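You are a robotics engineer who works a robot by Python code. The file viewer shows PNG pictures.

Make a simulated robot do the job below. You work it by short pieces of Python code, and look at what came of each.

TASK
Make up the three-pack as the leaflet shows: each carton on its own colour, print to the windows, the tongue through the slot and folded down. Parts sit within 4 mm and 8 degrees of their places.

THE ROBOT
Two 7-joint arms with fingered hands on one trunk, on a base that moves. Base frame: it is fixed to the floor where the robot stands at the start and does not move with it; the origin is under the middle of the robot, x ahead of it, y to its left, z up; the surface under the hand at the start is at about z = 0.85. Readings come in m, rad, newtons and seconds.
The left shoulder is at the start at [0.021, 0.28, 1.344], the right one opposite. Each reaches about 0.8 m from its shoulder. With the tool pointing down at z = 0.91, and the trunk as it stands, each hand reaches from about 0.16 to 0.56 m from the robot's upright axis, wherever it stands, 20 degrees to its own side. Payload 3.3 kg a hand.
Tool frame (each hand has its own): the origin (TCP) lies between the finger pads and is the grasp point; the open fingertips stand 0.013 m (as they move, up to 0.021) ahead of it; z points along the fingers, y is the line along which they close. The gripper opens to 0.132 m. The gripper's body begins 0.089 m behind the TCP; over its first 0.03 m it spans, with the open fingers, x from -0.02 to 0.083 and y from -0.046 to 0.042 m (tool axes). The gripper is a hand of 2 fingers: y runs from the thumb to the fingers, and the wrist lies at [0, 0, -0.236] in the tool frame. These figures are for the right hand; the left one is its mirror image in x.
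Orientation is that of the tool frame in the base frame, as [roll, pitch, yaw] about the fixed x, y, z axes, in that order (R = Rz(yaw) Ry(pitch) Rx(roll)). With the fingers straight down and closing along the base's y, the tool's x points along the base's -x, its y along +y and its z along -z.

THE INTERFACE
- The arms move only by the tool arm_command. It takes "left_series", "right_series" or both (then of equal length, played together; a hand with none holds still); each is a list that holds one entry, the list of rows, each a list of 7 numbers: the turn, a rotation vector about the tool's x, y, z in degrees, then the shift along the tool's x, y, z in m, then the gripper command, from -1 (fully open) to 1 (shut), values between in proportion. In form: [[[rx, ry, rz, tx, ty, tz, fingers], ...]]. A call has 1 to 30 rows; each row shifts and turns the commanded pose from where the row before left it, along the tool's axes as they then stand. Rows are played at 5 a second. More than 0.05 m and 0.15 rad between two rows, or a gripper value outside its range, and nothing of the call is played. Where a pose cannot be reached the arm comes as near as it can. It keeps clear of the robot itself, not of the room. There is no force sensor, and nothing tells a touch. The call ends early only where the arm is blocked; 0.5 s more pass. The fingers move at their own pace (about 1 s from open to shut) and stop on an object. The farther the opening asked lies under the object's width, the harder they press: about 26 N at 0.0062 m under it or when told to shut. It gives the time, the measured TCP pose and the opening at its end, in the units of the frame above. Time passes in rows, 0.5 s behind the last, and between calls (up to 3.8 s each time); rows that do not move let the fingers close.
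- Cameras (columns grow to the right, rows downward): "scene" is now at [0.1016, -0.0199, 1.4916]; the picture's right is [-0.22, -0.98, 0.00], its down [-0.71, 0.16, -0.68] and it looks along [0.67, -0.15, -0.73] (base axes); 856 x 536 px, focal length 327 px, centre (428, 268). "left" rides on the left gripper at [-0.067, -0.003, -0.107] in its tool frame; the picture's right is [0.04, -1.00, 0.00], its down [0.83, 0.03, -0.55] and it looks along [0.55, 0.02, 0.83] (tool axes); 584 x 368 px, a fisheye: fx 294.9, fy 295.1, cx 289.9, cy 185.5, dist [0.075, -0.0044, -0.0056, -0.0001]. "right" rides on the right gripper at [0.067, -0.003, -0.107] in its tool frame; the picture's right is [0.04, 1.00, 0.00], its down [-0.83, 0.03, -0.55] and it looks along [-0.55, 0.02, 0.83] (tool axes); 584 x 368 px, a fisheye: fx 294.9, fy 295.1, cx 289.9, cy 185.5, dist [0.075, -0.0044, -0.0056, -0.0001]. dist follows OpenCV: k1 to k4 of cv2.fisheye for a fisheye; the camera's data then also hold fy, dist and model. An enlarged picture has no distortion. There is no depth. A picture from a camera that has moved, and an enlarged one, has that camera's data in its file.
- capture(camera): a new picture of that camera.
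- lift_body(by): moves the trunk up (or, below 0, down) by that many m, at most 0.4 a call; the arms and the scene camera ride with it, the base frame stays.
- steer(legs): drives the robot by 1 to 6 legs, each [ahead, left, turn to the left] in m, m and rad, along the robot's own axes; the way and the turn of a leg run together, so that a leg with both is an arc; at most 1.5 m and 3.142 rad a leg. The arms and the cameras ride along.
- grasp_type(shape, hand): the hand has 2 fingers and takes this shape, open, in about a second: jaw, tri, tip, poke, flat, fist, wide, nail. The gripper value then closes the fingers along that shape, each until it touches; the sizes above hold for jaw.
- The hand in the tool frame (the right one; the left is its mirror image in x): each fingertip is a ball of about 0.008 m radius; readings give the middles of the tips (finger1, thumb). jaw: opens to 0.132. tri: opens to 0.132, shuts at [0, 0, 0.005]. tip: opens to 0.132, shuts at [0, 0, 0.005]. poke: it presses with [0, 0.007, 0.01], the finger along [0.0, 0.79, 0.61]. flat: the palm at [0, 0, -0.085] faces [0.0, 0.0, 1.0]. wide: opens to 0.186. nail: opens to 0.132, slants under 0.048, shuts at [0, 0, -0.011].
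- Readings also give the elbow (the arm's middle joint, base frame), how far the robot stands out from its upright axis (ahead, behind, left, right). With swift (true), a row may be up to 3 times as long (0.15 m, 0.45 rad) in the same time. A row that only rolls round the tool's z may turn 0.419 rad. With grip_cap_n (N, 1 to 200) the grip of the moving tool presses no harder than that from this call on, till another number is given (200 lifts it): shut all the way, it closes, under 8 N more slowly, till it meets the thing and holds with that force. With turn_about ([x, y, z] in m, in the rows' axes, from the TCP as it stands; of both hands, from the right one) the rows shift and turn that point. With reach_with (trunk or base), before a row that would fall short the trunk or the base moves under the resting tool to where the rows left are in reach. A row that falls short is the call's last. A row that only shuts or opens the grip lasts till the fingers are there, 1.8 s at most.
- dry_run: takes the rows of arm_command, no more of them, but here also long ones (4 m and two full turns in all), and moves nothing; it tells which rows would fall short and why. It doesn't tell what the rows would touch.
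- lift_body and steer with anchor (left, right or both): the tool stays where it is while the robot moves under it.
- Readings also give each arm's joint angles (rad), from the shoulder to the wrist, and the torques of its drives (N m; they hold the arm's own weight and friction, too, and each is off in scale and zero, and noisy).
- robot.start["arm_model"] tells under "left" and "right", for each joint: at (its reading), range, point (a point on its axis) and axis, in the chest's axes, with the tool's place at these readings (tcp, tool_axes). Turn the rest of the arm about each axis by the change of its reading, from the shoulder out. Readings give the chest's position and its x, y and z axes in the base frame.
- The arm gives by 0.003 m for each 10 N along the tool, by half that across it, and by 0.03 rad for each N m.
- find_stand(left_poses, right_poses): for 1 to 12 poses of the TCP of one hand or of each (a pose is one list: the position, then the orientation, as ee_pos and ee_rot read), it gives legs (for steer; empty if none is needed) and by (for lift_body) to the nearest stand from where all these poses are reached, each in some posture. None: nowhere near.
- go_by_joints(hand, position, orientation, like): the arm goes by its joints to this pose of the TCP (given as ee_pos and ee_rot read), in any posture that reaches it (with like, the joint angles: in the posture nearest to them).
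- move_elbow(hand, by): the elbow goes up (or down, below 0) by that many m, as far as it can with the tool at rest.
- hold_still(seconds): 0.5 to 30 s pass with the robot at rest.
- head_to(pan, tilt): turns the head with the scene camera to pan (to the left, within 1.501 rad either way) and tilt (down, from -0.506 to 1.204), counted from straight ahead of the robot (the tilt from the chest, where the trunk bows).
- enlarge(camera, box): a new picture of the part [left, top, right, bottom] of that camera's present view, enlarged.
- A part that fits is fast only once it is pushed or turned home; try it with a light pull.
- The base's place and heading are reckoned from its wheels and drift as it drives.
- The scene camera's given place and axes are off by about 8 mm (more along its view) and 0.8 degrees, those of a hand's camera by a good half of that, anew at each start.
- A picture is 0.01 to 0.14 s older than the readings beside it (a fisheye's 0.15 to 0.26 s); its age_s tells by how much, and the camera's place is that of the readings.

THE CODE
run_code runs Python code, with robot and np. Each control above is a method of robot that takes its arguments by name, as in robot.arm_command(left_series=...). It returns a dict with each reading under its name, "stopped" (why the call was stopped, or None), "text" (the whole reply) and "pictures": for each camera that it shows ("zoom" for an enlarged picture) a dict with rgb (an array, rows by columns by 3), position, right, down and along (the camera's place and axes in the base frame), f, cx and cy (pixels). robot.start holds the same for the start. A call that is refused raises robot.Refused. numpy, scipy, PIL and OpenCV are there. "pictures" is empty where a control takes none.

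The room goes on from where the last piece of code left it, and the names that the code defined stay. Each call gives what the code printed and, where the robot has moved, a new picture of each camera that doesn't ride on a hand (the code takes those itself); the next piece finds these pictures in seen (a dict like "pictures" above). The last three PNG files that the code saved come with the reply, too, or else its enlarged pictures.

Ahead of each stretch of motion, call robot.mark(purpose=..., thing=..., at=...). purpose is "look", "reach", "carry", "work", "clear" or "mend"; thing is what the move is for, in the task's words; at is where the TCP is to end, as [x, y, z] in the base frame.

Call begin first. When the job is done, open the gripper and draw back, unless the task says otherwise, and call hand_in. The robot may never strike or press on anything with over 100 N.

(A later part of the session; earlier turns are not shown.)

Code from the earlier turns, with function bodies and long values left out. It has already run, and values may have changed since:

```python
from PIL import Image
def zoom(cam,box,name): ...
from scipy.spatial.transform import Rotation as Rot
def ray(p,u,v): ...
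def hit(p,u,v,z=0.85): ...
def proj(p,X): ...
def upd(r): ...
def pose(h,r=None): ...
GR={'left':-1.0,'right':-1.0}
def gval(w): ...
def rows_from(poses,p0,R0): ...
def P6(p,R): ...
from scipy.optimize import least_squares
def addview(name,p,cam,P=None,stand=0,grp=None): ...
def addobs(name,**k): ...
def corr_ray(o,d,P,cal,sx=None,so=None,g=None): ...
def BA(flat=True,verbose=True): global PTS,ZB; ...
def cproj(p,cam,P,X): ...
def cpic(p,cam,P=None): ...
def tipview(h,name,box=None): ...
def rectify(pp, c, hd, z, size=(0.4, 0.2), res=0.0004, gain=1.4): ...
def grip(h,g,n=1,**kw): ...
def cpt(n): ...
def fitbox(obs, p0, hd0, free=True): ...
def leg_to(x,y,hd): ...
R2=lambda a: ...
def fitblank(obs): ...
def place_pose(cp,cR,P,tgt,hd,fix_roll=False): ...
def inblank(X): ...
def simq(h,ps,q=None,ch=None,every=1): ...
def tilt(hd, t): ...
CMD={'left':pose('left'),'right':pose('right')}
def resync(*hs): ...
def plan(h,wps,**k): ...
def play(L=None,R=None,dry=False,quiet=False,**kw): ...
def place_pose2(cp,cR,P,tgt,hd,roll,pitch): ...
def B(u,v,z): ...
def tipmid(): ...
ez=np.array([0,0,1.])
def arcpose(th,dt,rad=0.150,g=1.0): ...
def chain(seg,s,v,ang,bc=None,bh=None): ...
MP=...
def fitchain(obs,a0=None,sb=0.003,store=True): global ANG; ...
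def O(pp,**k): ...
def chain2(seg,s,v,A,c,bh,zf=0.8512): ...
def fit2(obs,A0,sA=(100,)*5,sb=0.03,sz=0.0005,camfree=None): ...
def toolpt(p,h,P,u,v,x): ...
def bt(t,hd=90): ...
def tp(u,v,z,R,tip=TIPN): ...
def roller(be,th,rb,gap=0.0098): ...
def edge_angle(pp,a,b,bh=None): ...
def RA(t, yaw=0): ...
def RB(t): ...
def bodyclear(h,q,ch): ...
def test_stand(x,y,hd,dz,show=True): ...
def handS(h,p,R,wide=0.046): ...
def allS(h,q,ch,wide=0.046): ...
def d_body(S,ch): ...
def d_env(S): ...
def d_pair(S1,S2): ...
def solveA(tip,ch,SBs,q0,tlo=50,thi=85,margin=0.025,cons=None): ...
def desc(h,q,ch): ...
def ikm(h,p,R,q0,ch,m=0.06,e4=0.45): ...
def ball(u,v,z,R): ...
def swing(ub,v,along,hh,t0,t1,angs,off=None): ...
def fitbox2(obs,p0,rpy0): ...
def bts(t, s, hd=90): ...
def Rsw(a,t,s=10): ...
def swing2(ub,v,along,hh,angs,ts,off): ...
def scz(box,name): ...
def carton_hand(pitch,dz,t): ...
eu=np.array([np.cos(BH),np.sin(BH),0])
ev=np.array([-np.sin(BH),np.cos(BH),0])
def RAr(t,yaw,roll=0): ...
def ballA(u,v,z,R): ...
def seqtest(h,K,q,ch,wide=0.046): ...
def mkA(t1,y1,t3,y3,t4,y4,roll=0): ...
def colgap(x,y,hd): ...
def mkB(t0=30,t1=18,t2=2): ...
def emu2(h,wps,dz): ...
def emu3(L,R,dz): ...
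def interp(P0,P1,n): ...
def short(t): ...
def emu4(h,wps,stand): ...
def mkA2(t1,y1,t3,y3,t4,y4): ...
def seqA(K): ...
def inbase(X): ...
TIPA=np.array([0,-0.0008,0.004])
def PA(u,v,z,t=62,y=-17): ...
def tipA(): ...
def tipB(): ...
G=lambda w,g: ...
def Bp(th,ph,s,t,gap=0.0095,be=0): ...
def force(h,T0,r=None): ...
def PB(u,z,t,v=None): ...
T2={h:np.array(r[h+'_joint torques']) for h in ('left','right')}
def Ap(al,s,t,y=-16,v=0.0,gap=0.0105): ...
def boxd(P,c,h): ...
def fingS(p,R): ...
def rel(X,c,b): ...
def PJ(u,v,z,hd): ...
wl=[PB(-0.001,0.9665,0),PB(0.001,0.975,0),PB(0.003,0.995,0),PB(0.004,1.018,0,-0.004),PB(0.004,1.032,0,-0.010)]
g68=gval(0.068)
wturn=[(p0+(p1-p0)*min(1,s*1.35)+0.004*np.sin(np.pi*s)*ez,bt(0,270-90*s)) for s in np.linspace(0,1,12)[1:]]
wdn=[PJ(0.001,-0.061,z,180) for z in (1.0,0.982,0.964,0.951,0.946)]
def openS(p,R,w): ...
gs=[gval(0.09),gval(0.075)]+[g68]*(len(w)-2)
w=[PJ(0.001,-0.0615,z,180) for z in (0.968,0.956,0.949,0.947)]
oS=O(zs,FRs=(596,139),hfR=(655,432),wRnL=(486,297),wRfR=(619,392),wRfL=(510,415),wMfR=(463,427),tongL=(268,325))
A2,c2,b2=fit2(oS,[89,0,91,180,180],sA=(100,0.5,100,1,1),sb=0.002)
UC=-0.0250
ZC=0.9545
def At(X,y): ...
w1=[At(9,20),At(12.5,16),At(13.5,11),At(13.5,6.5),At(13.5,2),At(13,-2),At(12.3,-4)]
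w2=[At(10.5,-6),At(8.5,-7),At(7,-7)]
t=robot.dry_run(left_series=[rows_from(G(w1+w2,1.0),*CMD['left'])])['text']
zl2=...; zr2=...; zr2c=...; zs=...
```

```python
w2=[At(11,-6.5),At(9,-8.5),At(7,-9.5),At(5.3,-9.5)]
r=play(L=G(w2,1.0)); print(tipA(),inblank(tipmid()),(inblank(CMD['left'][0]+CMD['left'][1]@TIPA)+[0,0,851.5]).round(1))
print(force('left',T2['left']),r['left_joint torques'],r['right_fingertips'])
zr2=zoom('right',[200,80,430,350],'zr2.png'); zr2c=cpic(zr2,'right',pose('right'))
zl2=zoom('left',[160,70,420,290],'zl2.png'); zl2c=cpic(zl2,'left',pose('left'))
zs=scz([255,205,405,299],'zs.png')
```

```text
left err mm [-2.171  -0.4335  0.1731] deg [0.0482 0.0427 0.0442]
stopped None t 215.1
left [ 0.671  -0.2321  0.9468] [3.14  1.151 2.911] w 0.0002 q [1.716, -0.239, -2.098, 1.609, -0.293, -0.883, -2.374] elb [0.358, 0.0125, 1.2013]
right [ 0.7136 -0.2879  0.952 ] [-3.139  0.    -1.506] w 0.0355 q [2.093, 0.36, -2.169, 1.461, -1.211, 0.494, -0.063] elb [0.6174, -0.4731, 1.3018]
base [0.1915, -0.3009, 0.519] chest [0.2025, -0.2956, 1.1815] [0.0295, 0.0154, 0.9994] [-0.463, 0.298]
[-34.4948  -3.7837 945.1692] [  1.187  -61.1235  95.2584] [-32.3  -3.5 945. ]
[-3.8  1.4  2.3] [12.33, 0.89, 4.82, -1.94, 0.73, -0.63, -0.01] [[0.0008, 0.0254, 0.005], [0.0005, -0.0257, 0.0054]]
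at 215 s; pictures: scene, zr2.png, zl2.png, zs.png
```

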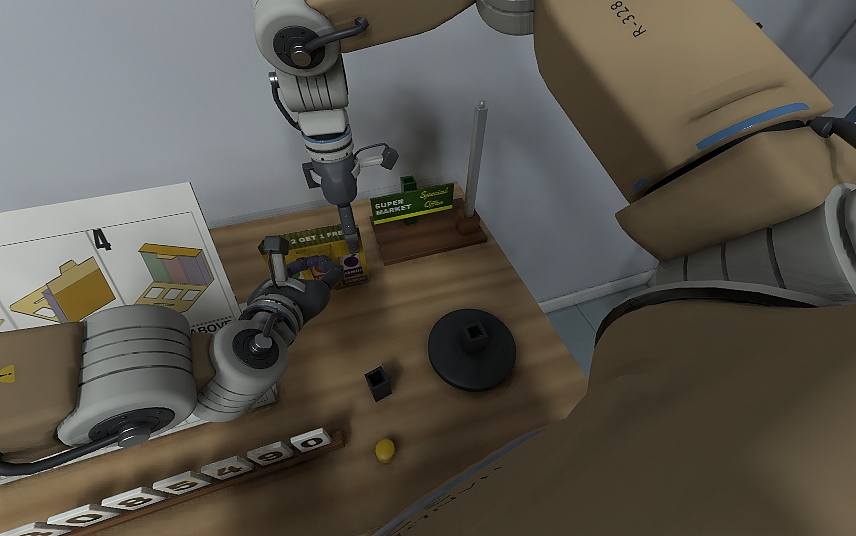

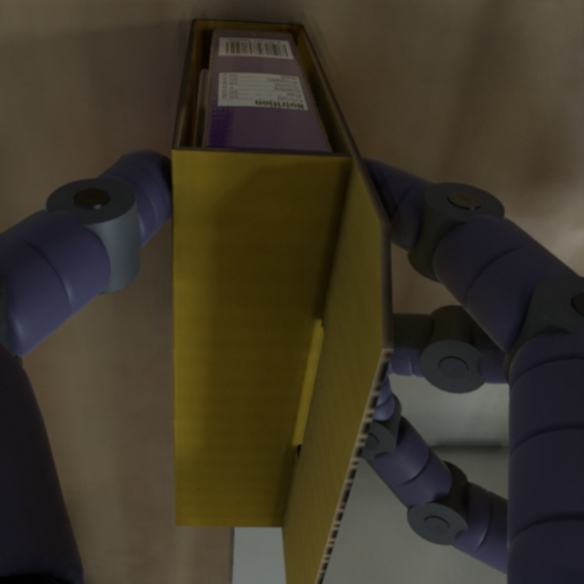

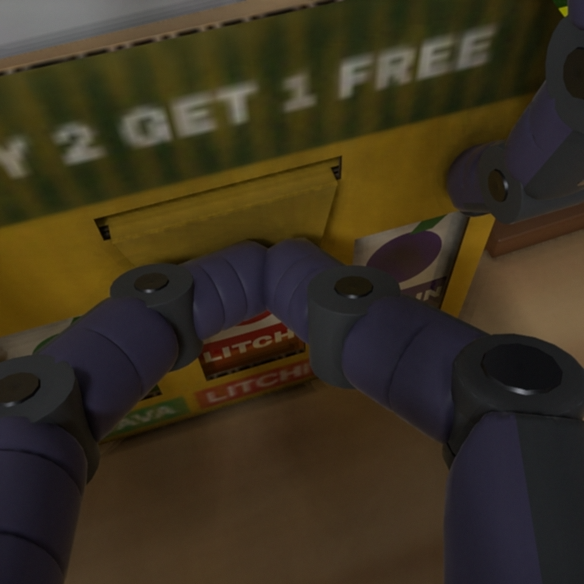

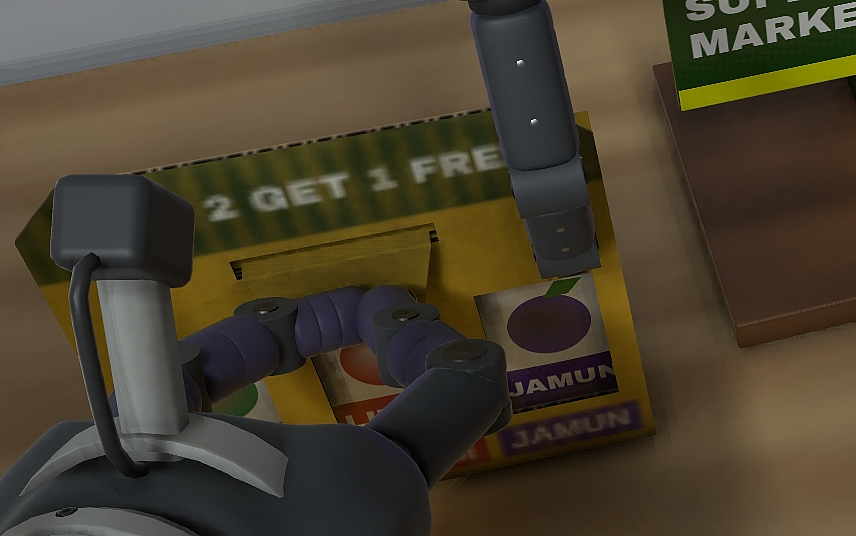

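```python
r=play(L=G([At(3.5,-10),At(2,-10)],1.0)); print(tipA(),inblank(tipmid()),(inblank(CMD['left'][0]+CMD['left'][1]@TIPA)+[0,0,851.5]).round(1))
print(force('left',T2['left']),r['left_joint torques'],r['right_fingertips'])
zr2=zoom('right',[200,80,430,350],'zr2.png'); zr2c=cpic(zr2,'right',pose('right'))
zs=scz([255,205,405,299],'zs.png')
```

```text
left err mm [-2.0636 -0.1538  0.7731] deg [0.0744 0.1542 0.0442]
stopped None t 215.9
left [ 0.6744 -0.2316  0.9469] [3.14  1.149 2.911] w 0.0002 q [1.716, -0.241, -2.103, 1.593, -0.286, -0.867, -2.379] elb [0.365, 0.0158, 1.2011]
right [ 0.7137 -0.2879  0.952 ] [-3.138 -0.002 -1.509] w 0.0353 q [2.094, 0.36, -2.169, 1.463, -1.213, 0.492, -0.061] elb [0.6174, -0.4731, 1.3018]
base [0.1915, -0.3009, 0.519] chest [0.2026, -0.2956, 1.1815] [0.0296, 0.0155, 0.9994] [-0.463, 0.298]
[-31.0721  -3.5108 945.2619] [  1.791  -60.9436  95.2612] [-29.   -3.5 944.5]
[-5.8  1.3  1.4] [13.16, 1.63, 5.18, -2.79, 1.02, -0.69, -0.07] [[0.0004, 0.0244, 0.005], [0.0005, -0.0257, 0.0054]]
at 216 s; pictures: scene, zr2.png, zs.png
```

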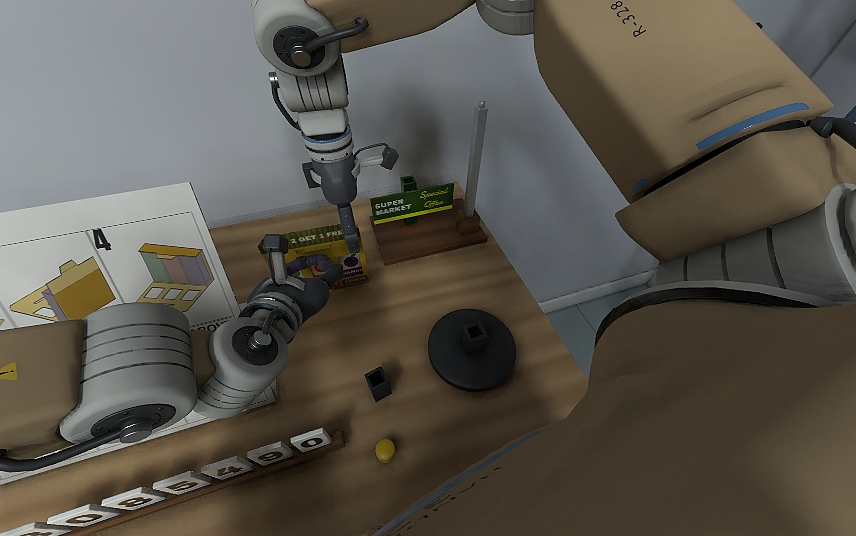

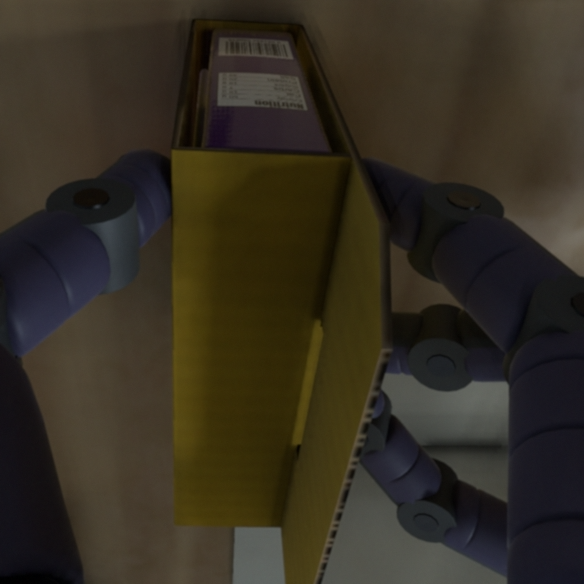

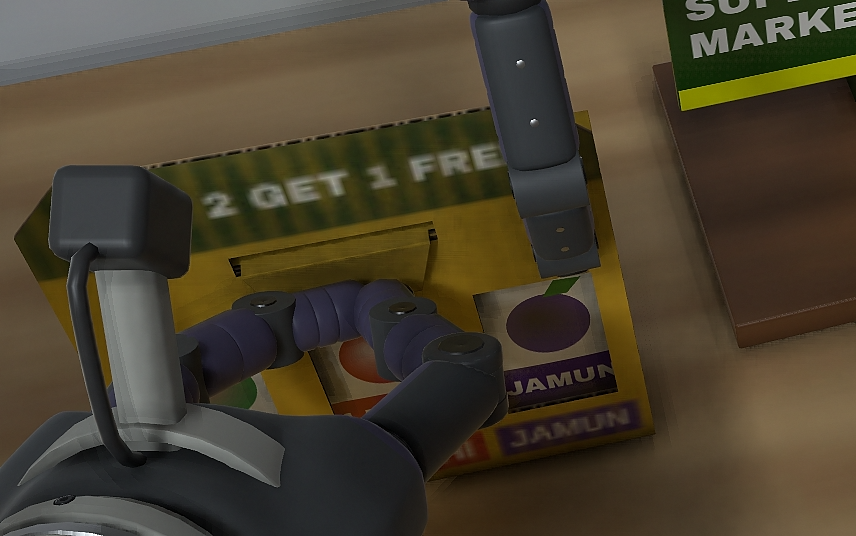

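```python
robot.mark(purpose='clear',thing='tongue',at=[float(x) for x in PA(-0.085,0.0,0.945,63,-17)[0]])
r=play(L=G([At(6,-10),At(13,-10),PA(-0.058,-0.003,0.9445,65,-17),PA(-0.078,-0.001,0.945,63.5,-17),PA(-0.088,0.0,0.945,63,-17)],1.0)); print(tipA(),inblank(tipmid()))
zr2=zoom('right',[200,80,430,350],'zr2.png'); zr2c=cpic(zr2,'right',pose('right'))
zl2=zoom('left',[130,0,420,230],'zl2.png'); zl2c=cpic(zl2,'left',pose('left'))
zs=scz([255,205,405,299],'zs.png')
```

```text
left err mm [-0.1494 -0.4874  0.284 ] deg [ 0.0345 -0.0342 -0.0151]
stopped None t 217.6
left [ 0.6173 -0.2324  0.9471] [3.14 1.1  2.91] w 0.0002 q [1.677, -0.162, -1.962, 1.833, -0.546, -1.019, -2.278] elb [0.3582, 0.0329, 1.1924]
right [ 0.7134 -0.2879  0.9521] [-3.138 -0.002 -1.509] w 0.0352 q [2.093, 0.361, -2.169, 1.464, -1.211, 0.49, -0.059] elb [0.6174, -0.4731, 1.3018]
base [0.1915, -0.3009, 0.519] chest [0.2039, -0.2967, 1.1823] [0.0295, 0.0154, 0.9994] [-0.463, 0.298]
[-88.1809  -0.4762 945.285 ] [  1.4916 -60.9236  95.3612]
at 218 s; pictures: scene, zr2.png, zl2.png, zs.png
```

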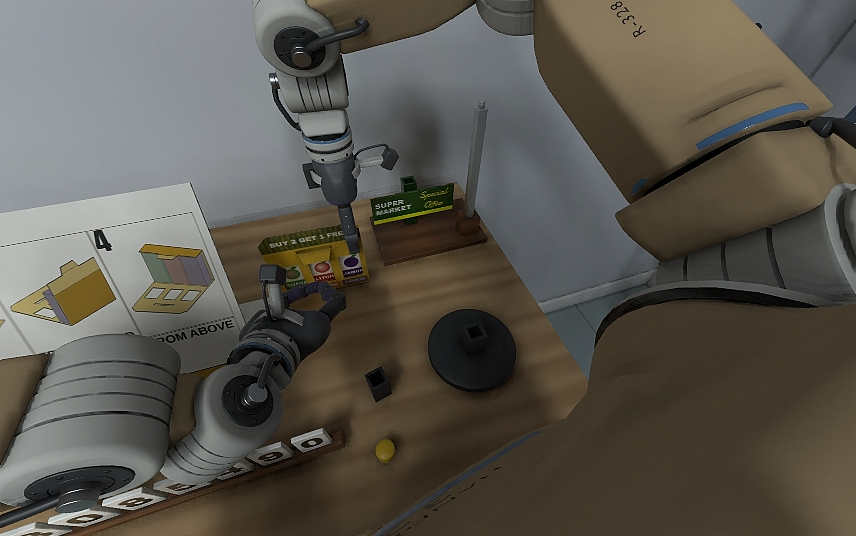

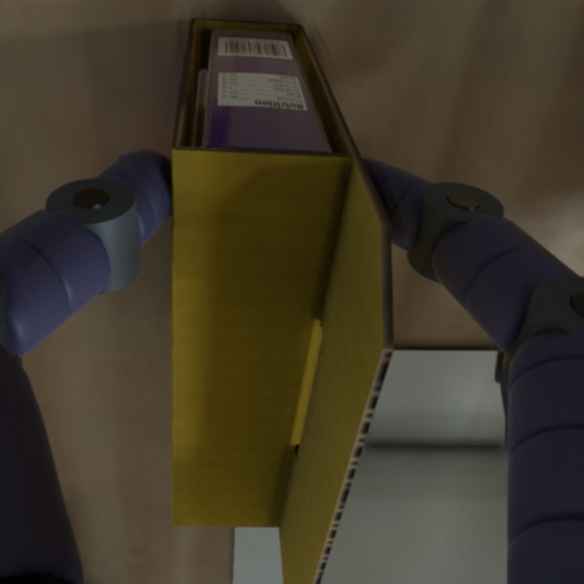

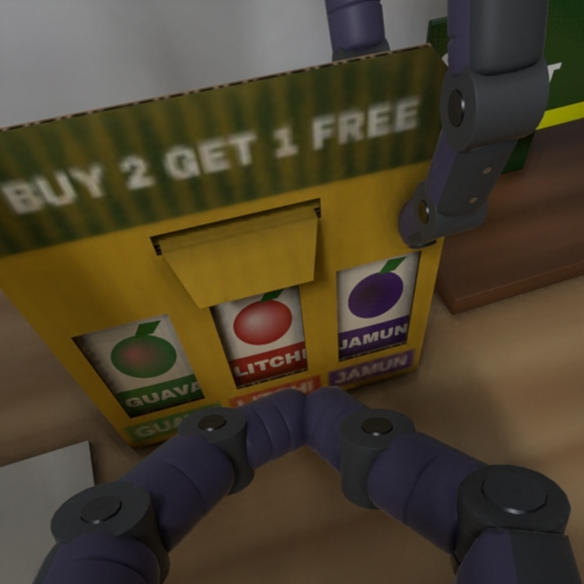

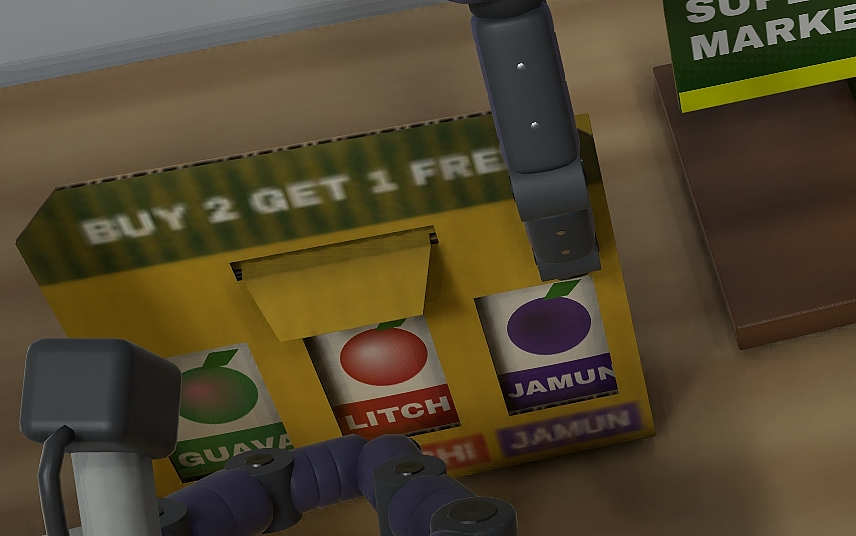

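```python
def posefit(pp,pts,extra):
    # camera-relative fit in the front panel's own frame (x out of the panel toward the wall, y left, z up from the crease)
    Rb=np.stack([eu,ev,ez],1); o0=B(-0.0215,0,0.851)
    def T(x,P): return o0+x[:3]+Rb@Rot.from_rotvec(x[3:6]).apply(P)
    def tong(x,s,v): a=np.radians(x[6]); return np.array([-x[7]-s*np.cos(a),v,x[8]-s*np.sin(a)])
    def f(x):
        e=[proj(pp,T(x,np.array([0,MP[n][2],MP[n][1]])))[0]-uv for n,uv in pts.items()]
        e+=[proj(pp,T(x,tong(x,*MP[n][1:])))[0]-uv for n,uv in extra.items()]
        return np.concatenate(e+[x[:3]/0.004,x[3:6]/0.02,[(x[7]-0.0035)/0.001,(x[8]-0.1035)/0.0015]])
    for a0 in (40,80):
        s=least_squares(f,np.r_[np.zeros(6),a0,0.0035,0.1035],x_scale=[.001]*3+[.01]*3+[1,.001,.001]); cov=np.linalg.inv(s.jac.T@s.jac)
        print('tongue %.1f +- %.1f  c %.1f  h %.1f  lean %.1f rms %.2f'%(s.x[6],np.sqrt(cov[6,6]),s.x[7]*1000,s.x[8]*1000,np.degrees(s.x[4]),np.sqrt((s.fun[:-8]**2).mean())))
posefit(zl2c,dict(snL=(150,238),snR=(319,198),sfL=(158,254),sfR=(322,216),FRf=(431,43),wLnL=(72,339),wLnR=(164,314),wRnL=(336,271),wRnR=(420,250),wRfL=(338,361),wRfR=(407,341),wMfL=(237,389),wMfR=(308,370),wLfL=(130,419)),dict(tcL=(161,252),tcR=(318,217),tongL=(198,308),tongR=(313,282)))
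posefit(zs,dict(snL=(230,263),snR=(434,225),sfR=(440,243),FLf=(54,188),FLs=(16,241),hfR=(655,435),wRnL=(474,298),wRfL=(509,416),wRfR=(619,393),wMfR=(461,427),wLnR=(247,343)),dict(tcL=(243,279),tcR=(430,244),tongL=(279,342),tongR=(422,313)))
```

```text
tongue 50.5 +- 6.4  c 5.1  h 105.2  lean -0.4 rms 1.34
tongue 50.5 +- 6.4  c 5.1  h 105.2  lean -0.4 rms 1.34
tongue 44.1 +- 5.5  c 3.8  h 104.6  lean -0.4 rms 1.00
tongue 44.1 +- 5.5  c 3.8  h 104.6  lean -0.4 rms 1.00
at 218 s; pictures: none, as the robot has not moved
```

```python
zl3=zoom('left',[200,62,300,132],'zl3.png'); zl3c=cpic(zl3,'left',pose('left'))
zs3=scz([290,238,340,272],'zs3.png')
for n,z in (('zl3.png',zl3),('zs3.png',zs3)):
    im=Image.fromarray((z['rgb'].astype(float)*1.5).clip(0,255).astype(np.uint8)); print(im.size)
    if im.size[0]<500: im=im.resize((im.size[0]*2,im.size[1]*2),Image.BICUBIC)
    im.save(n)
print(inblank(zl3c['position']),inblank(zs3['position']))
```

```text
(584, 584)
(856, 536)
[-153.6779   12.3292  205.0835] [-414.7243  -66.0078  470.2939]
at 218 s; pictures: zl3.png, zs3.png
```

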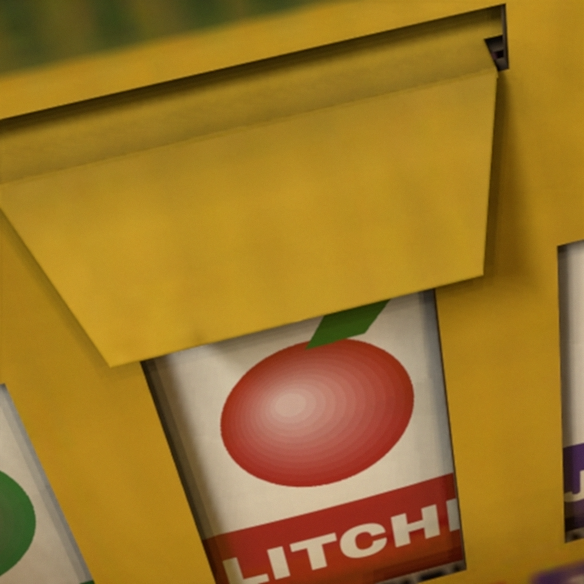

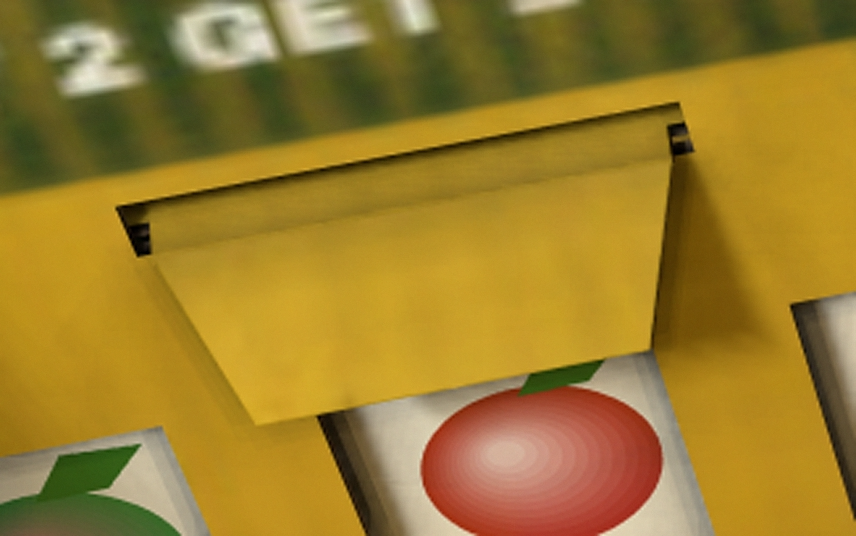

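```python
Rb=np.stack([eu,ev,ez],1); o0=B(-0.0215,0,0.851)
def campose(views):
    def T(x,P): return o0+x[:3]+Rb@Rot.from_rotvec(x[3:6]).apply(P)
    def f(x):
        e=[(proj(pp,T(x,np.array([0,MP[n][2],MP[n][1]])))[0]-uv)/pp['f']*np.linalg.norm(pp['position']-o0-0.1*ez)/0.00025 for pp,pts in views for n,uv in pts.items()]
        return np.concatenate(e+[x[:3]/0.004,x[3:6]/0.01])
    s=least_squares(f,np.zeros(6),x_scale=0.001); print('rms',np.sqrt((s.fun[:-6]**2).mean()).round(2),s.x.round(4))
    Rm=Rb@Rot.from_rotvec(s.x[3:]).as_matrix(); return lambda pp,uv:(Rm.T@(ray(pp,*uv)[0]-o0-s.x[:3]),Rm.T@ray(pp,*uv)[1])
rl=campose([(zl3c,dict(snR=(505,4),sfR=(508,68),wMfR=(465,570),wRnL=(557,245),wRfL=(566,541),wLnR=(4,383))),(zl2c,dict(snL=(150,238),sfL=(158,254),wLnL=(72,339),wRnR=(420,250),wRfR=(407,341),wMfL=(237,389),wLfL=(130,419)))])
rs=campose([(zs3,dict(snL=(116,207),sfL=(138,256),snR=(680,101),sfR=(693,152),wLnR=(162,426),wRnL=(790,304))),(zs,dict(wRfL=(509,416),wRfR=(619,393),wMfR=(461,427)))])
def tri2(rs_):
    A=np.zeros((3,3)); b=np.zeros(3)
    for o,d in rs_: M=np.eye(3)-np.outer(d,d); A+=M; b+=M@o
    X=np.linalg.solve(A,b); return X*1000
res={}
for n,a,b in [('tongL',(zl3c,(110,366)),(255,425)),('tongR',(zl3c,(483,275)),(651,349)),('tcR',(zl3c,(497,69)),(672,158)),('tcL',(zl2c,(161,252)),(152,254)),('snR',(zl3c,(505,4)),(680,101)),('wRnL',(zl3c,(557,245)),(790,304)),('wLnR',(zl3c,(4,383)),(162,426))]:
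    res[n]=tri2([rl(*a),rs(zs3,b)]); print(n,res[n].round(1))
d=(res['tongL']+res['tongR']-res['tcL']-res['tcR'])/2; print(d,np.degrees(np.arctan2(-d[2],-d[0])),np.hypot(d[0],d[2]))
```

```text
rms 1.05 [ 0.0063 -0.     -0.0005 -0.0025 -0.0065 -0.011 ]
rms 0.67 [ 0.001   0.0008  0.0001  0.0003 -0.0042 -0.0153]
tongL [-15.2  19.3  90.7]
tongR [-15.3 -19.1  90.4]
tcR [ -3.  -25.1 103.8]
tcL [ -3.3  25.  104.9]
snR [  0.2 -27.2 108.2]
wRnL [ -0.1 -31.7  77.4]
wLnR [ 1.9 32.  75.8]
[-12.1172   0.1836 -13.8321] 48.78099185851637 18.388998671528924
at 218 s; pictures: none, as the robot has not moved
```

```python
robot.mark(purpose='work',thing='tongue (fold it down and hold the crease)',at=[float(x) for x in At(2,-11.5)[0]])
w=[PA(-0.075,-0.001,0.947,64,-17),PA(-0.056,-0.003,0.950,65.5,-17),At(17,-3),At(12,-4.5),At(9,-7.5),At(5.5,-10.5),At(3,-11.5),At(1.5,-11.5)]
r=play(L=G(w,1.0)); print(tipA(),inblank(tipmid()))
print(force('left',T2['left']),r['left_joint torques'])
zsA=scz([280,228,360,278],'zsA.png')
for i in range(2):
    r=upd(robot.hold_still(seconds=4)); print(r['time'],tipA(),force('left',T2['left']),r['left_joint torques'])
zs=scz([280,228,360,278],'zs.png')
```

```text
left err mm [-2.7625  0.0128 -0.5269] deg [ 0.1084 -0.2071  0.1343]
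stopped None t 219.4
left [ 0.6742 -0.2314  0.9441] [3.135 1.155 2.908] w 0.0002 q [1.7, -0.239, -2.103, 1.588, -0.271, -0.876, -2.403] elb [0.3623, 0.0119, 1.1958]
right [ 0.7137 -0.288   0.9521] [-3.138 -0.002 -1.509] w 0.0352 q [2.091, 0.361, -2.169, 1.463, -1.211, 0.49, -0.061] elb [0.6174, -0.4731, 1.3018]
base [0.1915, -0.3009, 0.519] chest [0.2037, -0.2967, 1.1823] [0.0293, 0.0154, 0.9995] [-0.463, 0.298]
[-31.2452  -3.2925 942.4822] [  1.7843 -61.0434  95.3612]
[-3.8  2.3  1.8] [12.13, 0.67, 5.59, -1.76, 1.05, -0.59, -0.03]
223.4 [-30.8527  -3.419  942.3822] [-0.6  0.3 -0.6] [12.86, 1.16, 5.68, -1.5, 1.02, -0.6, -0.04]
227.4 [-30.9525  -3.4123 942.3822] [-2.9  1.9  0.9] [12.71, 0.48, 5.41, -1.69, 1.03, -0.63, 0.03]
at 227 s; pictures: scene, zsA.png, zs.png
```

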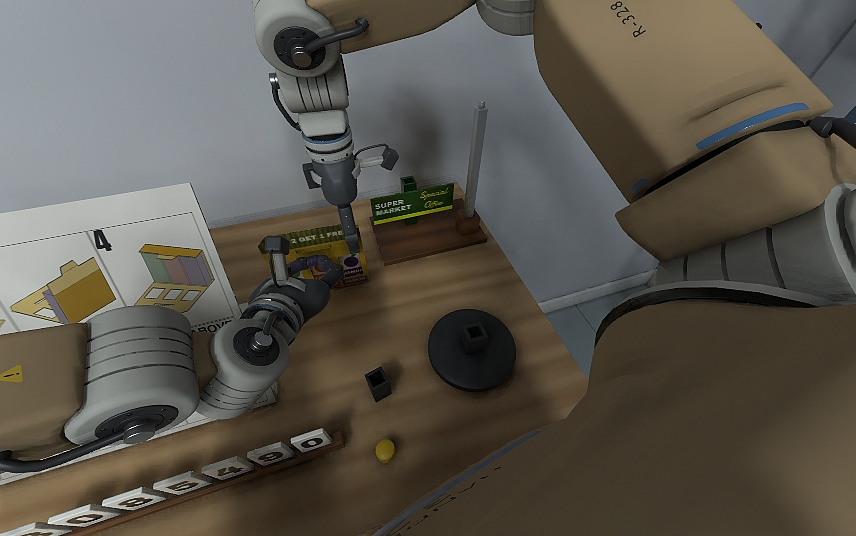

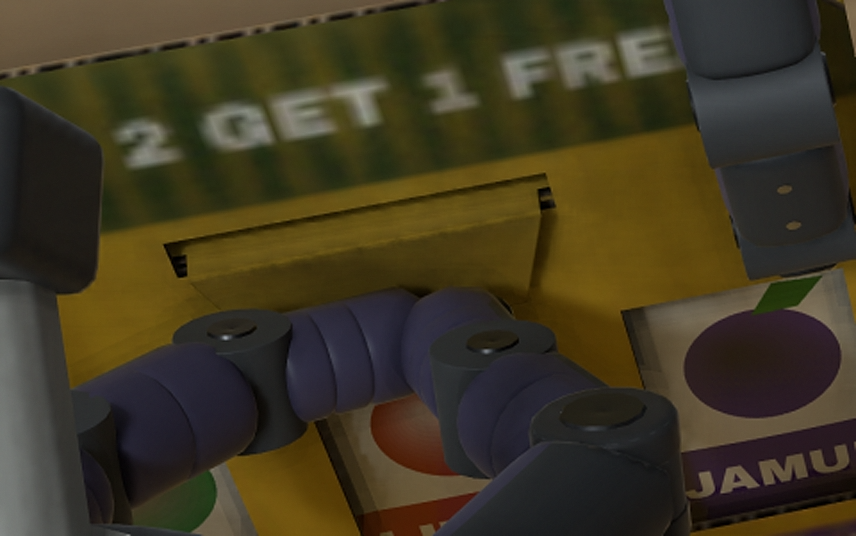

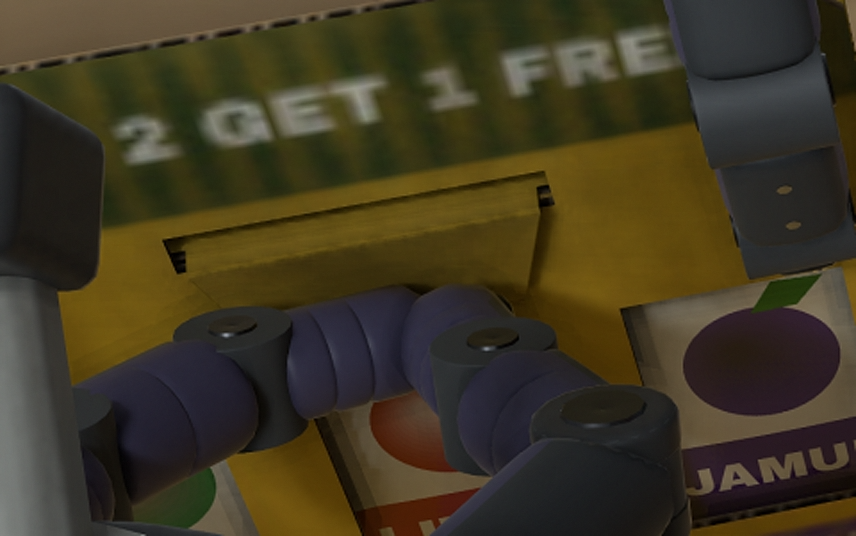

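```python
robot.mark(purpose='clear',thing='tongue',at=[float(x) for x in PA(-0.088,0.0,0.945,63,-17)[0]])
r=play(L=G([At(6,-11.5),At(13,-11),PA(-0.058,-0.003,0.944,65,-17),PA(-0.078,-0.001,0.945,63.5,-17),PA(-0.088,0.0,0.945,63,-17)],1.0)); print(tipA(),inblank(tipmid()))
def bright(z,n,g=1.5): Image.fromarray((z['rgb'].astype(float)*g).clip(0,255).astype(np.uint8)).save(n)
zl3=zoom('left',[180,55,310,175],'zl3.png'); zl3c=cpic(zl3,'left',pose('left')); bright(zl3,'zl3.png')
zs3=scz([283,238,353,282],'zs3.png'); bright(zs3,'zs3.png')
```

```text
left err mm [-0.2494  0.1126  0.284 ] deg [ 0.0213 -0.0899 -0.0724]
stopped None t 228.8
left [ 0.6172 -0.2318  0.9471] [3.14  1.101 2.909] w 0.0002 q [1.682, -0.166, -1.965, 1.834, -0.545, -1.021, -2.271] elb [0.3586, 0.0307, 1.1958]
right [ 0.7134 -0.2879  0.9521] [-3.138 -0.002 -1.509] w 0.0355 q [2.093, 0.361, -2.169, 1.466, -1.211, 0.489, -0.058] elb [0.6174, -0.4731, 1.3018]
base [0.1915, -0.3009, 0.519] chest [0.2038, -0.2967, 1.1823] [0.0294, 0.0153, 0.9994] [-0.463, 0.298]
[-88.2407   0.1255 945.2886] [  2.193  -60.6772  95.3133]
at 229 s; pictures: scene, zl3.png, zs3.png
```

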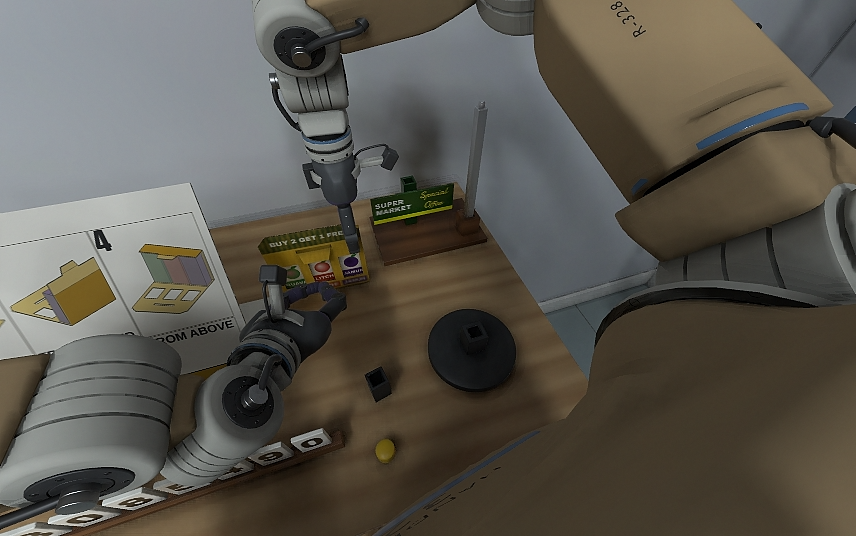

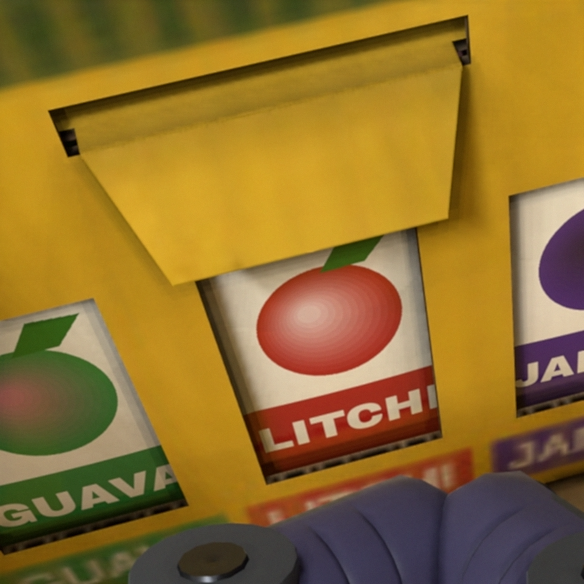

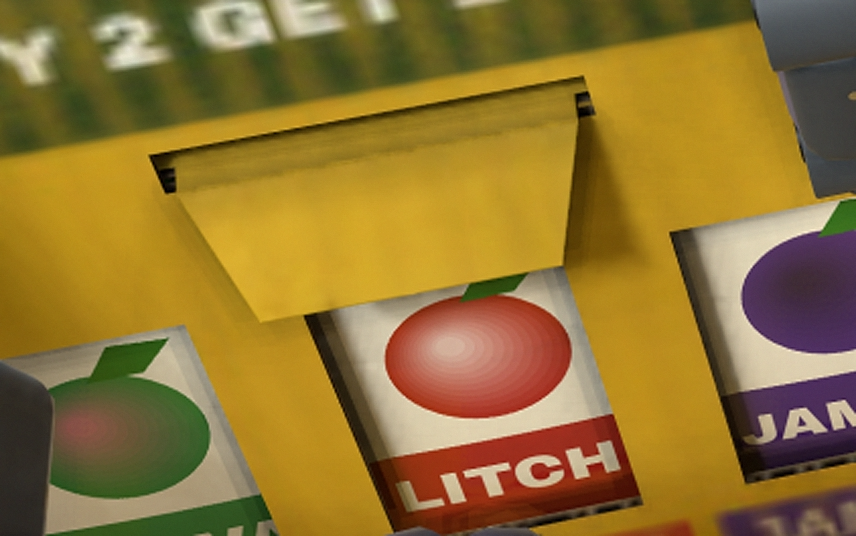

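```python
rl=campose([(zl3c,dict(snL=(48,111),sfL=(68,156),snR=(468,15),sfR=(470,64),wMfR=(441,436),wMfL=(268,483),wRnL=(510,195),wRfL=(517,417),wLnR=(93,298),wLfR=(188,504)))])
rs=campose([(zs3,dict(snL=(149,156),sfL=(166,194),snR=(584,76),sfR=(594,115),wLnR=(184,325),wRnL=(669,232),wRfL=(745,483),wMfR=(642,504)))])
res={}
for n,a,b in [('tongL',(173,286),(260,322)),('tongR',(448,218),(562,265)),('tcR',(462,64),(578,120)),('tcL',(80,154),(177,192)),('snR',(468,15),(584,76)),('wRnL',(510,195),(669,232)),('wLnR',(93,298),(184,325))]:
    res[n]=tri2([rl(zl3c,a),rs(zs3,b)]); print(n,res[n].round(1))
d=(res['tongL']+res['tongR']-res['tcL']-res['tcR'])/2; print(d,np.degrees(np.arctan2(-d[2],-d[0])),np.hypot(d[0],d[2]))
```

```text
rms 0.47 [ 0.0074  0.0005 -0.0013  0.0006 -0.0086 -0.0204]
rms 0.53 [ 0.0031  0.0016 -0.001   0.0024 -0.0074 -0.0166]
tongL [-13.   19.1  88.5]
tongR [-13.5 -19.1  88.8]
tcR [ -2.8 -25.2 103.6]
tcL [  0.1  25.4 101.5]
snR [  0.3 -27.2 108.1]
wRnL [ -0.2 -31.9  77.5]
wLnR [ 1.9 31.9 75.6]
[-11.8928  -0.0909 -13.8834] 49.41584832478159 18.28081969689575
at 229 s; pictures: none, as the robot has not moved
```

```python
robot.mark(purpose='work',thing='tongue (fold it fully down)',at=[float(x) for x in At(1,-12)[0]])
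PBh=CMD['right']
r=grip('right',1.0,grip_cap_n=20)
w=[PA(-0.075,-0.001,0.947,64,-17),PA(-0.056,-0.003,0.949,65.5,-17),At(15,-5),At(10,-7),At(6,-10.5),At(3,-12),At(1.5,-12),At(1,-12)]
wb=[PBh]*4+[(PBh[0]-d*eu,PBh[1]) for d in (0.001,0.0025,0.004,0.0045)]
r=play(L=G(w,1.0),R=G(wb,1.0)); print(tipA(),inblank(tipmid()))
print(force('left',T2['left']),r['left_joint torques'],r['right_fingertips'])
zsA=scz([280,228,360,278],'zsA.png'); bright(zsA,'zsA.png')
zr2=zoom('right',[200,80,430,350],'zr2.png'); zr2c=cpic(zr2,'right',pose('right')); bright(zr2,'zr2.png')
zl3=zoom('left',[200,70,380,220],'zl3.png'); bright(zl3,'zl3.png')
```

```text
stopped None t 229.4
left [ 0.6176 -0.2318  0.9471] [3.137 1.099 2.908] w 0.0002 q [1.681, -0.166, -1.963, 1.833, -0.548, -1.019, -2.269] elb [0.3593, 0.0324, 1.1964]
right [ 0.7134 -0.2878  0.9518] [-3.138 -0.002 -1.509] w 0.0356 q [2.091, 0.361, -2.169, 1.466, -1.211, 0.489, -0.058] elb [0.6174, -0.4731, 1.3018]
base [0.1915, -0.3009, 0.519] chest [0.2039, -0.2967, 1.1823] [0.0295, 0.0153, 0.9994] [-0.463, 0.298]
[[0.0004, 0.0244, 0.005], [0.0003, -0.0264, 0.0037]]
left err mm [-2.0614 -0.9205  0.6731] deg [ 0.2526 -0.0062  0.0568]
right err mm [2.5455 2.7465 0.1   ] deg [-0.0799 -0.5557 -0.4578]
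stopped None t 231.3
left [ 0.6754 -0.2323  0.9448] [3.131 1.151 2.903] w 0.0002 q [1.703, -0.239, -2.101, 1.588, -0.278, -0.873, -2.396] elb [0.3649, 0.0136, 1.1988]
right [ 0.7114 -0.2865  0.9516] [-3.132 -0.002 -1.512] w 0.0347 q [2.093, 0.367, -2.162, 1.482, -1.213, 0.478, -0.042] elb [0.6168, -0.477, 1.3025]
base [0.1915, -0.3009, 0.519] chest [0.2038, -0.2967, 1.1823] [0.0294, 0.0153, 0.9995] [-0.463, 0.298]
[-30.1158  -4.2705 943.1663] [  0.2206 -58.9998  95.0703]
[-4.8  1.2 -0.2] [13.32, 1.65, 6.11, -2.72, 1.06, -1.01, -0.03] [[0.0002, 0.0234, 0.0053], [-0.0001, -0.0259, 0.0047]]
at 231 s; pictures: scene, zsA.png, zr2.png, zl3.png
```

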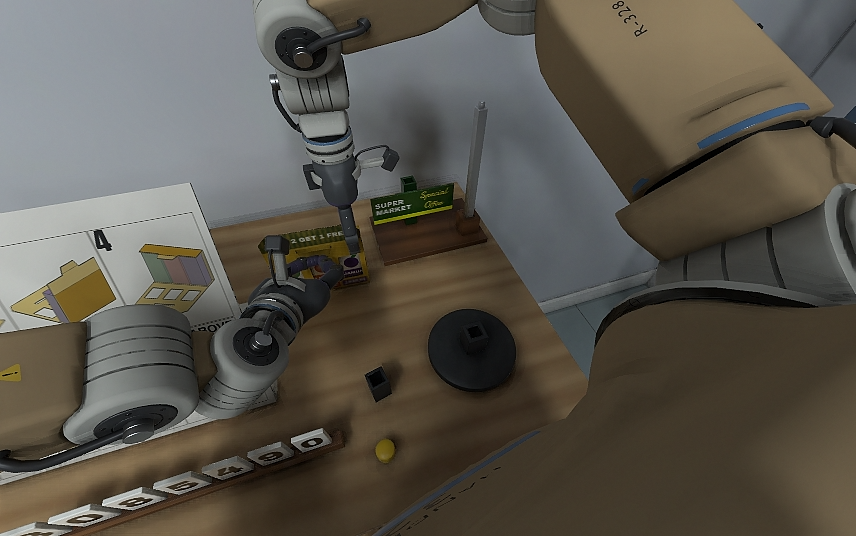

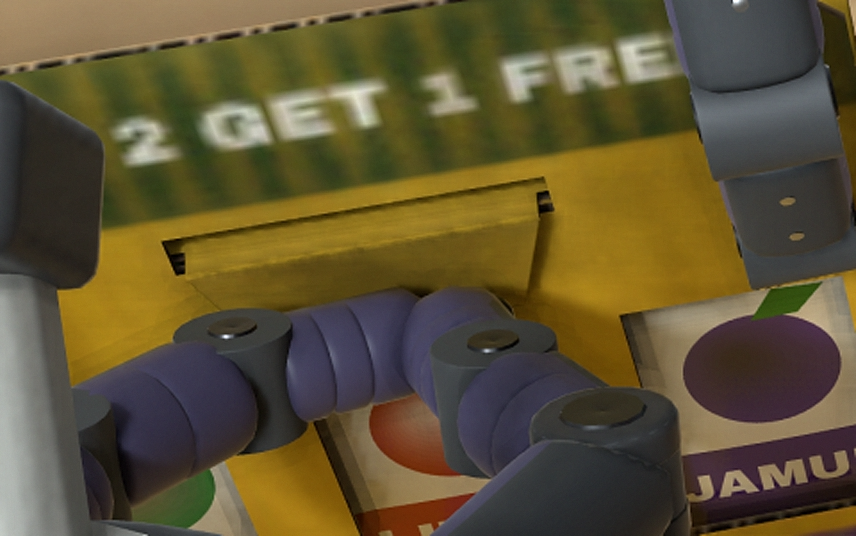

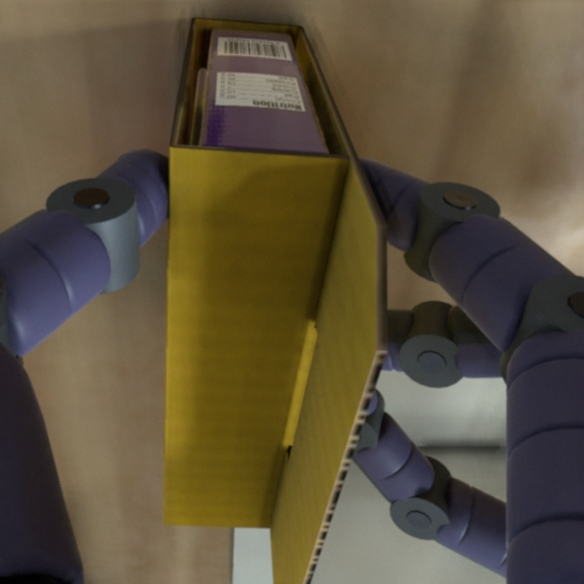

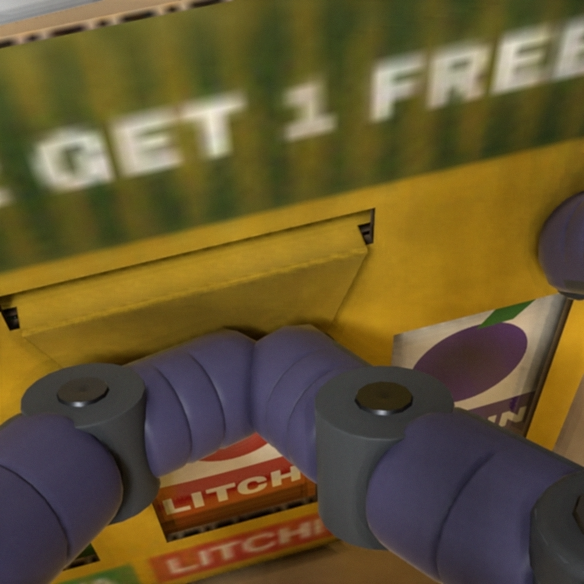

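```python
zl3c=cpic(zl3,'left',pose('left'))
rl=campose([(zl3c,dict(sfL=(12,331),snR=(375,208),sfR=(373,244),wRnL=(393,335),wMfL=(170,543),wMfR=(318,498)))])
rs=campose([(zsA,dict(snL=(161,242),sfL=(176,276),snR=(545,177),sfR=(554,211),wRnL=(619,315)))])
def linedist(o,d,P,Q):
    n=np.cross(d,Q-P); return (P-o)@n/np.linalg.norm(n)*1000
print(tri2([rl(zl3c,(367,247)),rs(zsA,(539,216))]).round(1),tri2([rl(zl3c,(22,335)),rs(zsA,(187,277))]).round(1))
for ps_ in (70,80,90,95,100,105):
    a=np.radians(ps_); out=[]
    for f_,pp,sg,c_uv,e_uv in ((rl,zl3c,-1,(367,247),(333,322)),(rl,zl3c,1,(22,335),(55,365)),(rs,zsA,-1,(539,216),(528,291)),(rs,zsA,1,(187,277),(217,309))):
        o,d=f_(pp,c_uv); P=o+d*(-0.0035-o[0])/d[0]; Q=P+np.array([-0.0183*np.cos(a),-sg*0.0059,-0.0183*np.sin(a)])
        out.append(round(linedist(*f_(pp,e_uv),P,Q),2))
    print(ps_,out)
```

```text
rms 0.83 [ 0.007   0.0002 -0.0016  0.0007 -0.0039 -0.0231]
rms 0.55 [ 0.0011  0.0026  0.      0.0159  0.     -0.0174]
[ -2.7 -25.1 103.5] [  0.4  25.8 100.5]
70 [np.float64(-2.52), np.float64(0.79), np.float64(-0.39), np.float64(0.74)]
80 [np.float64(-1.55), np.float64(0.4), np.float64(-0.22), np.float64(0.37)]
90 [np.float64(-0.21), np.float64(-0.15), np.float64(0.13), np.float64(-0.12)]
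95 [np.float64(0.65), np.float64(-0.52), np.float64(0.4), np.float64(-0.44)]
100 [np.float64(1.65), np.float64(-0.96), np.float64(0.76), np.float64(-0.81)]
105 [np.float64(2.82), np.float64(-1.5), np.float64(1.26), np.float64(-1.25)]
at 231 s; pictures: none, as the robot has not moved
```

```python
r=upd(robot.hold_still(seconds=5)); print(force('left',T2['left']))
robot.mark(purpose='clear',thing='tongue',at=[float(x) for x in PA(-0.088,0.0,0.945,63,-17)[0]])
wb=[CMD['right'],(PBh[0]-0.003*eu,PBh[1]),(PBh[0]-0.0015*eu,PBh[1])]
r=play(L=G([At(6,-11.5),At(13,-11),PA(-0.058,-0.003,0.944,65,-17),PA(-0.078,-0.001,0.945,63.5,-17),PA(-0.088,0.0,0.945,63,-17)],1.0),R=G(wb,1.0)); print(tipA(),inblank(tipmid()))
zl3=zoom('left',[180,55,310,175],'zl3.png'); zl3c=cpic(zl3,'left',pose('left')); bright(zl3,'zl3.png')
zs3=scz([283,238,353,282],'zs3.png'); bright(zs3,'zs3.png')
zr2=zoom('right',[200,80,430,350],'zr2.png'); zr2c=cpic(zr2,'right',pose('right')); bright(zr2,'zr2.png')
```

```text
[-4.4  1.8 -0.8]
left err mm [-0.3494 -1.4874 -0.016 ] deg [ 0.0082 -0.1457 -0.0724]
right err mm [-0.3478  2.5463  0.1   ] deg [-0.0361 -0.3235 -0.1144]
stopped None t 237.8
left [ 0.6171 -0.2334  0.9468] [3.14  1.102 2.909] w 0.0002 q [1.676, -0.161, -1.958, 1.838, -0.55, -1.026, -2.276] elb [0.3564, 0.0361, 1.1911]
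right [ 0.7115 -0.2865  0.9516] [-3.136 -0.001 -1.506] w 0.0347 q [2.096, 0.365, -2.164, 1.477, -1.213, 0.487, -0.054] elb [0.6186, -0.4767, 1.3006]
base [0.1915, -0.3009, 0.519] chest [0.2019, -0.2963, 1.1811] [0.0296, 0.0155, 0.9994] [-0.463, 0.298]
[-88.4456  -1.4648 944.9922] [  0.3008 -58.9937  95.0651]
at 238 s; pictures: scene, zl3.png, zs3.png, zr2.png
```

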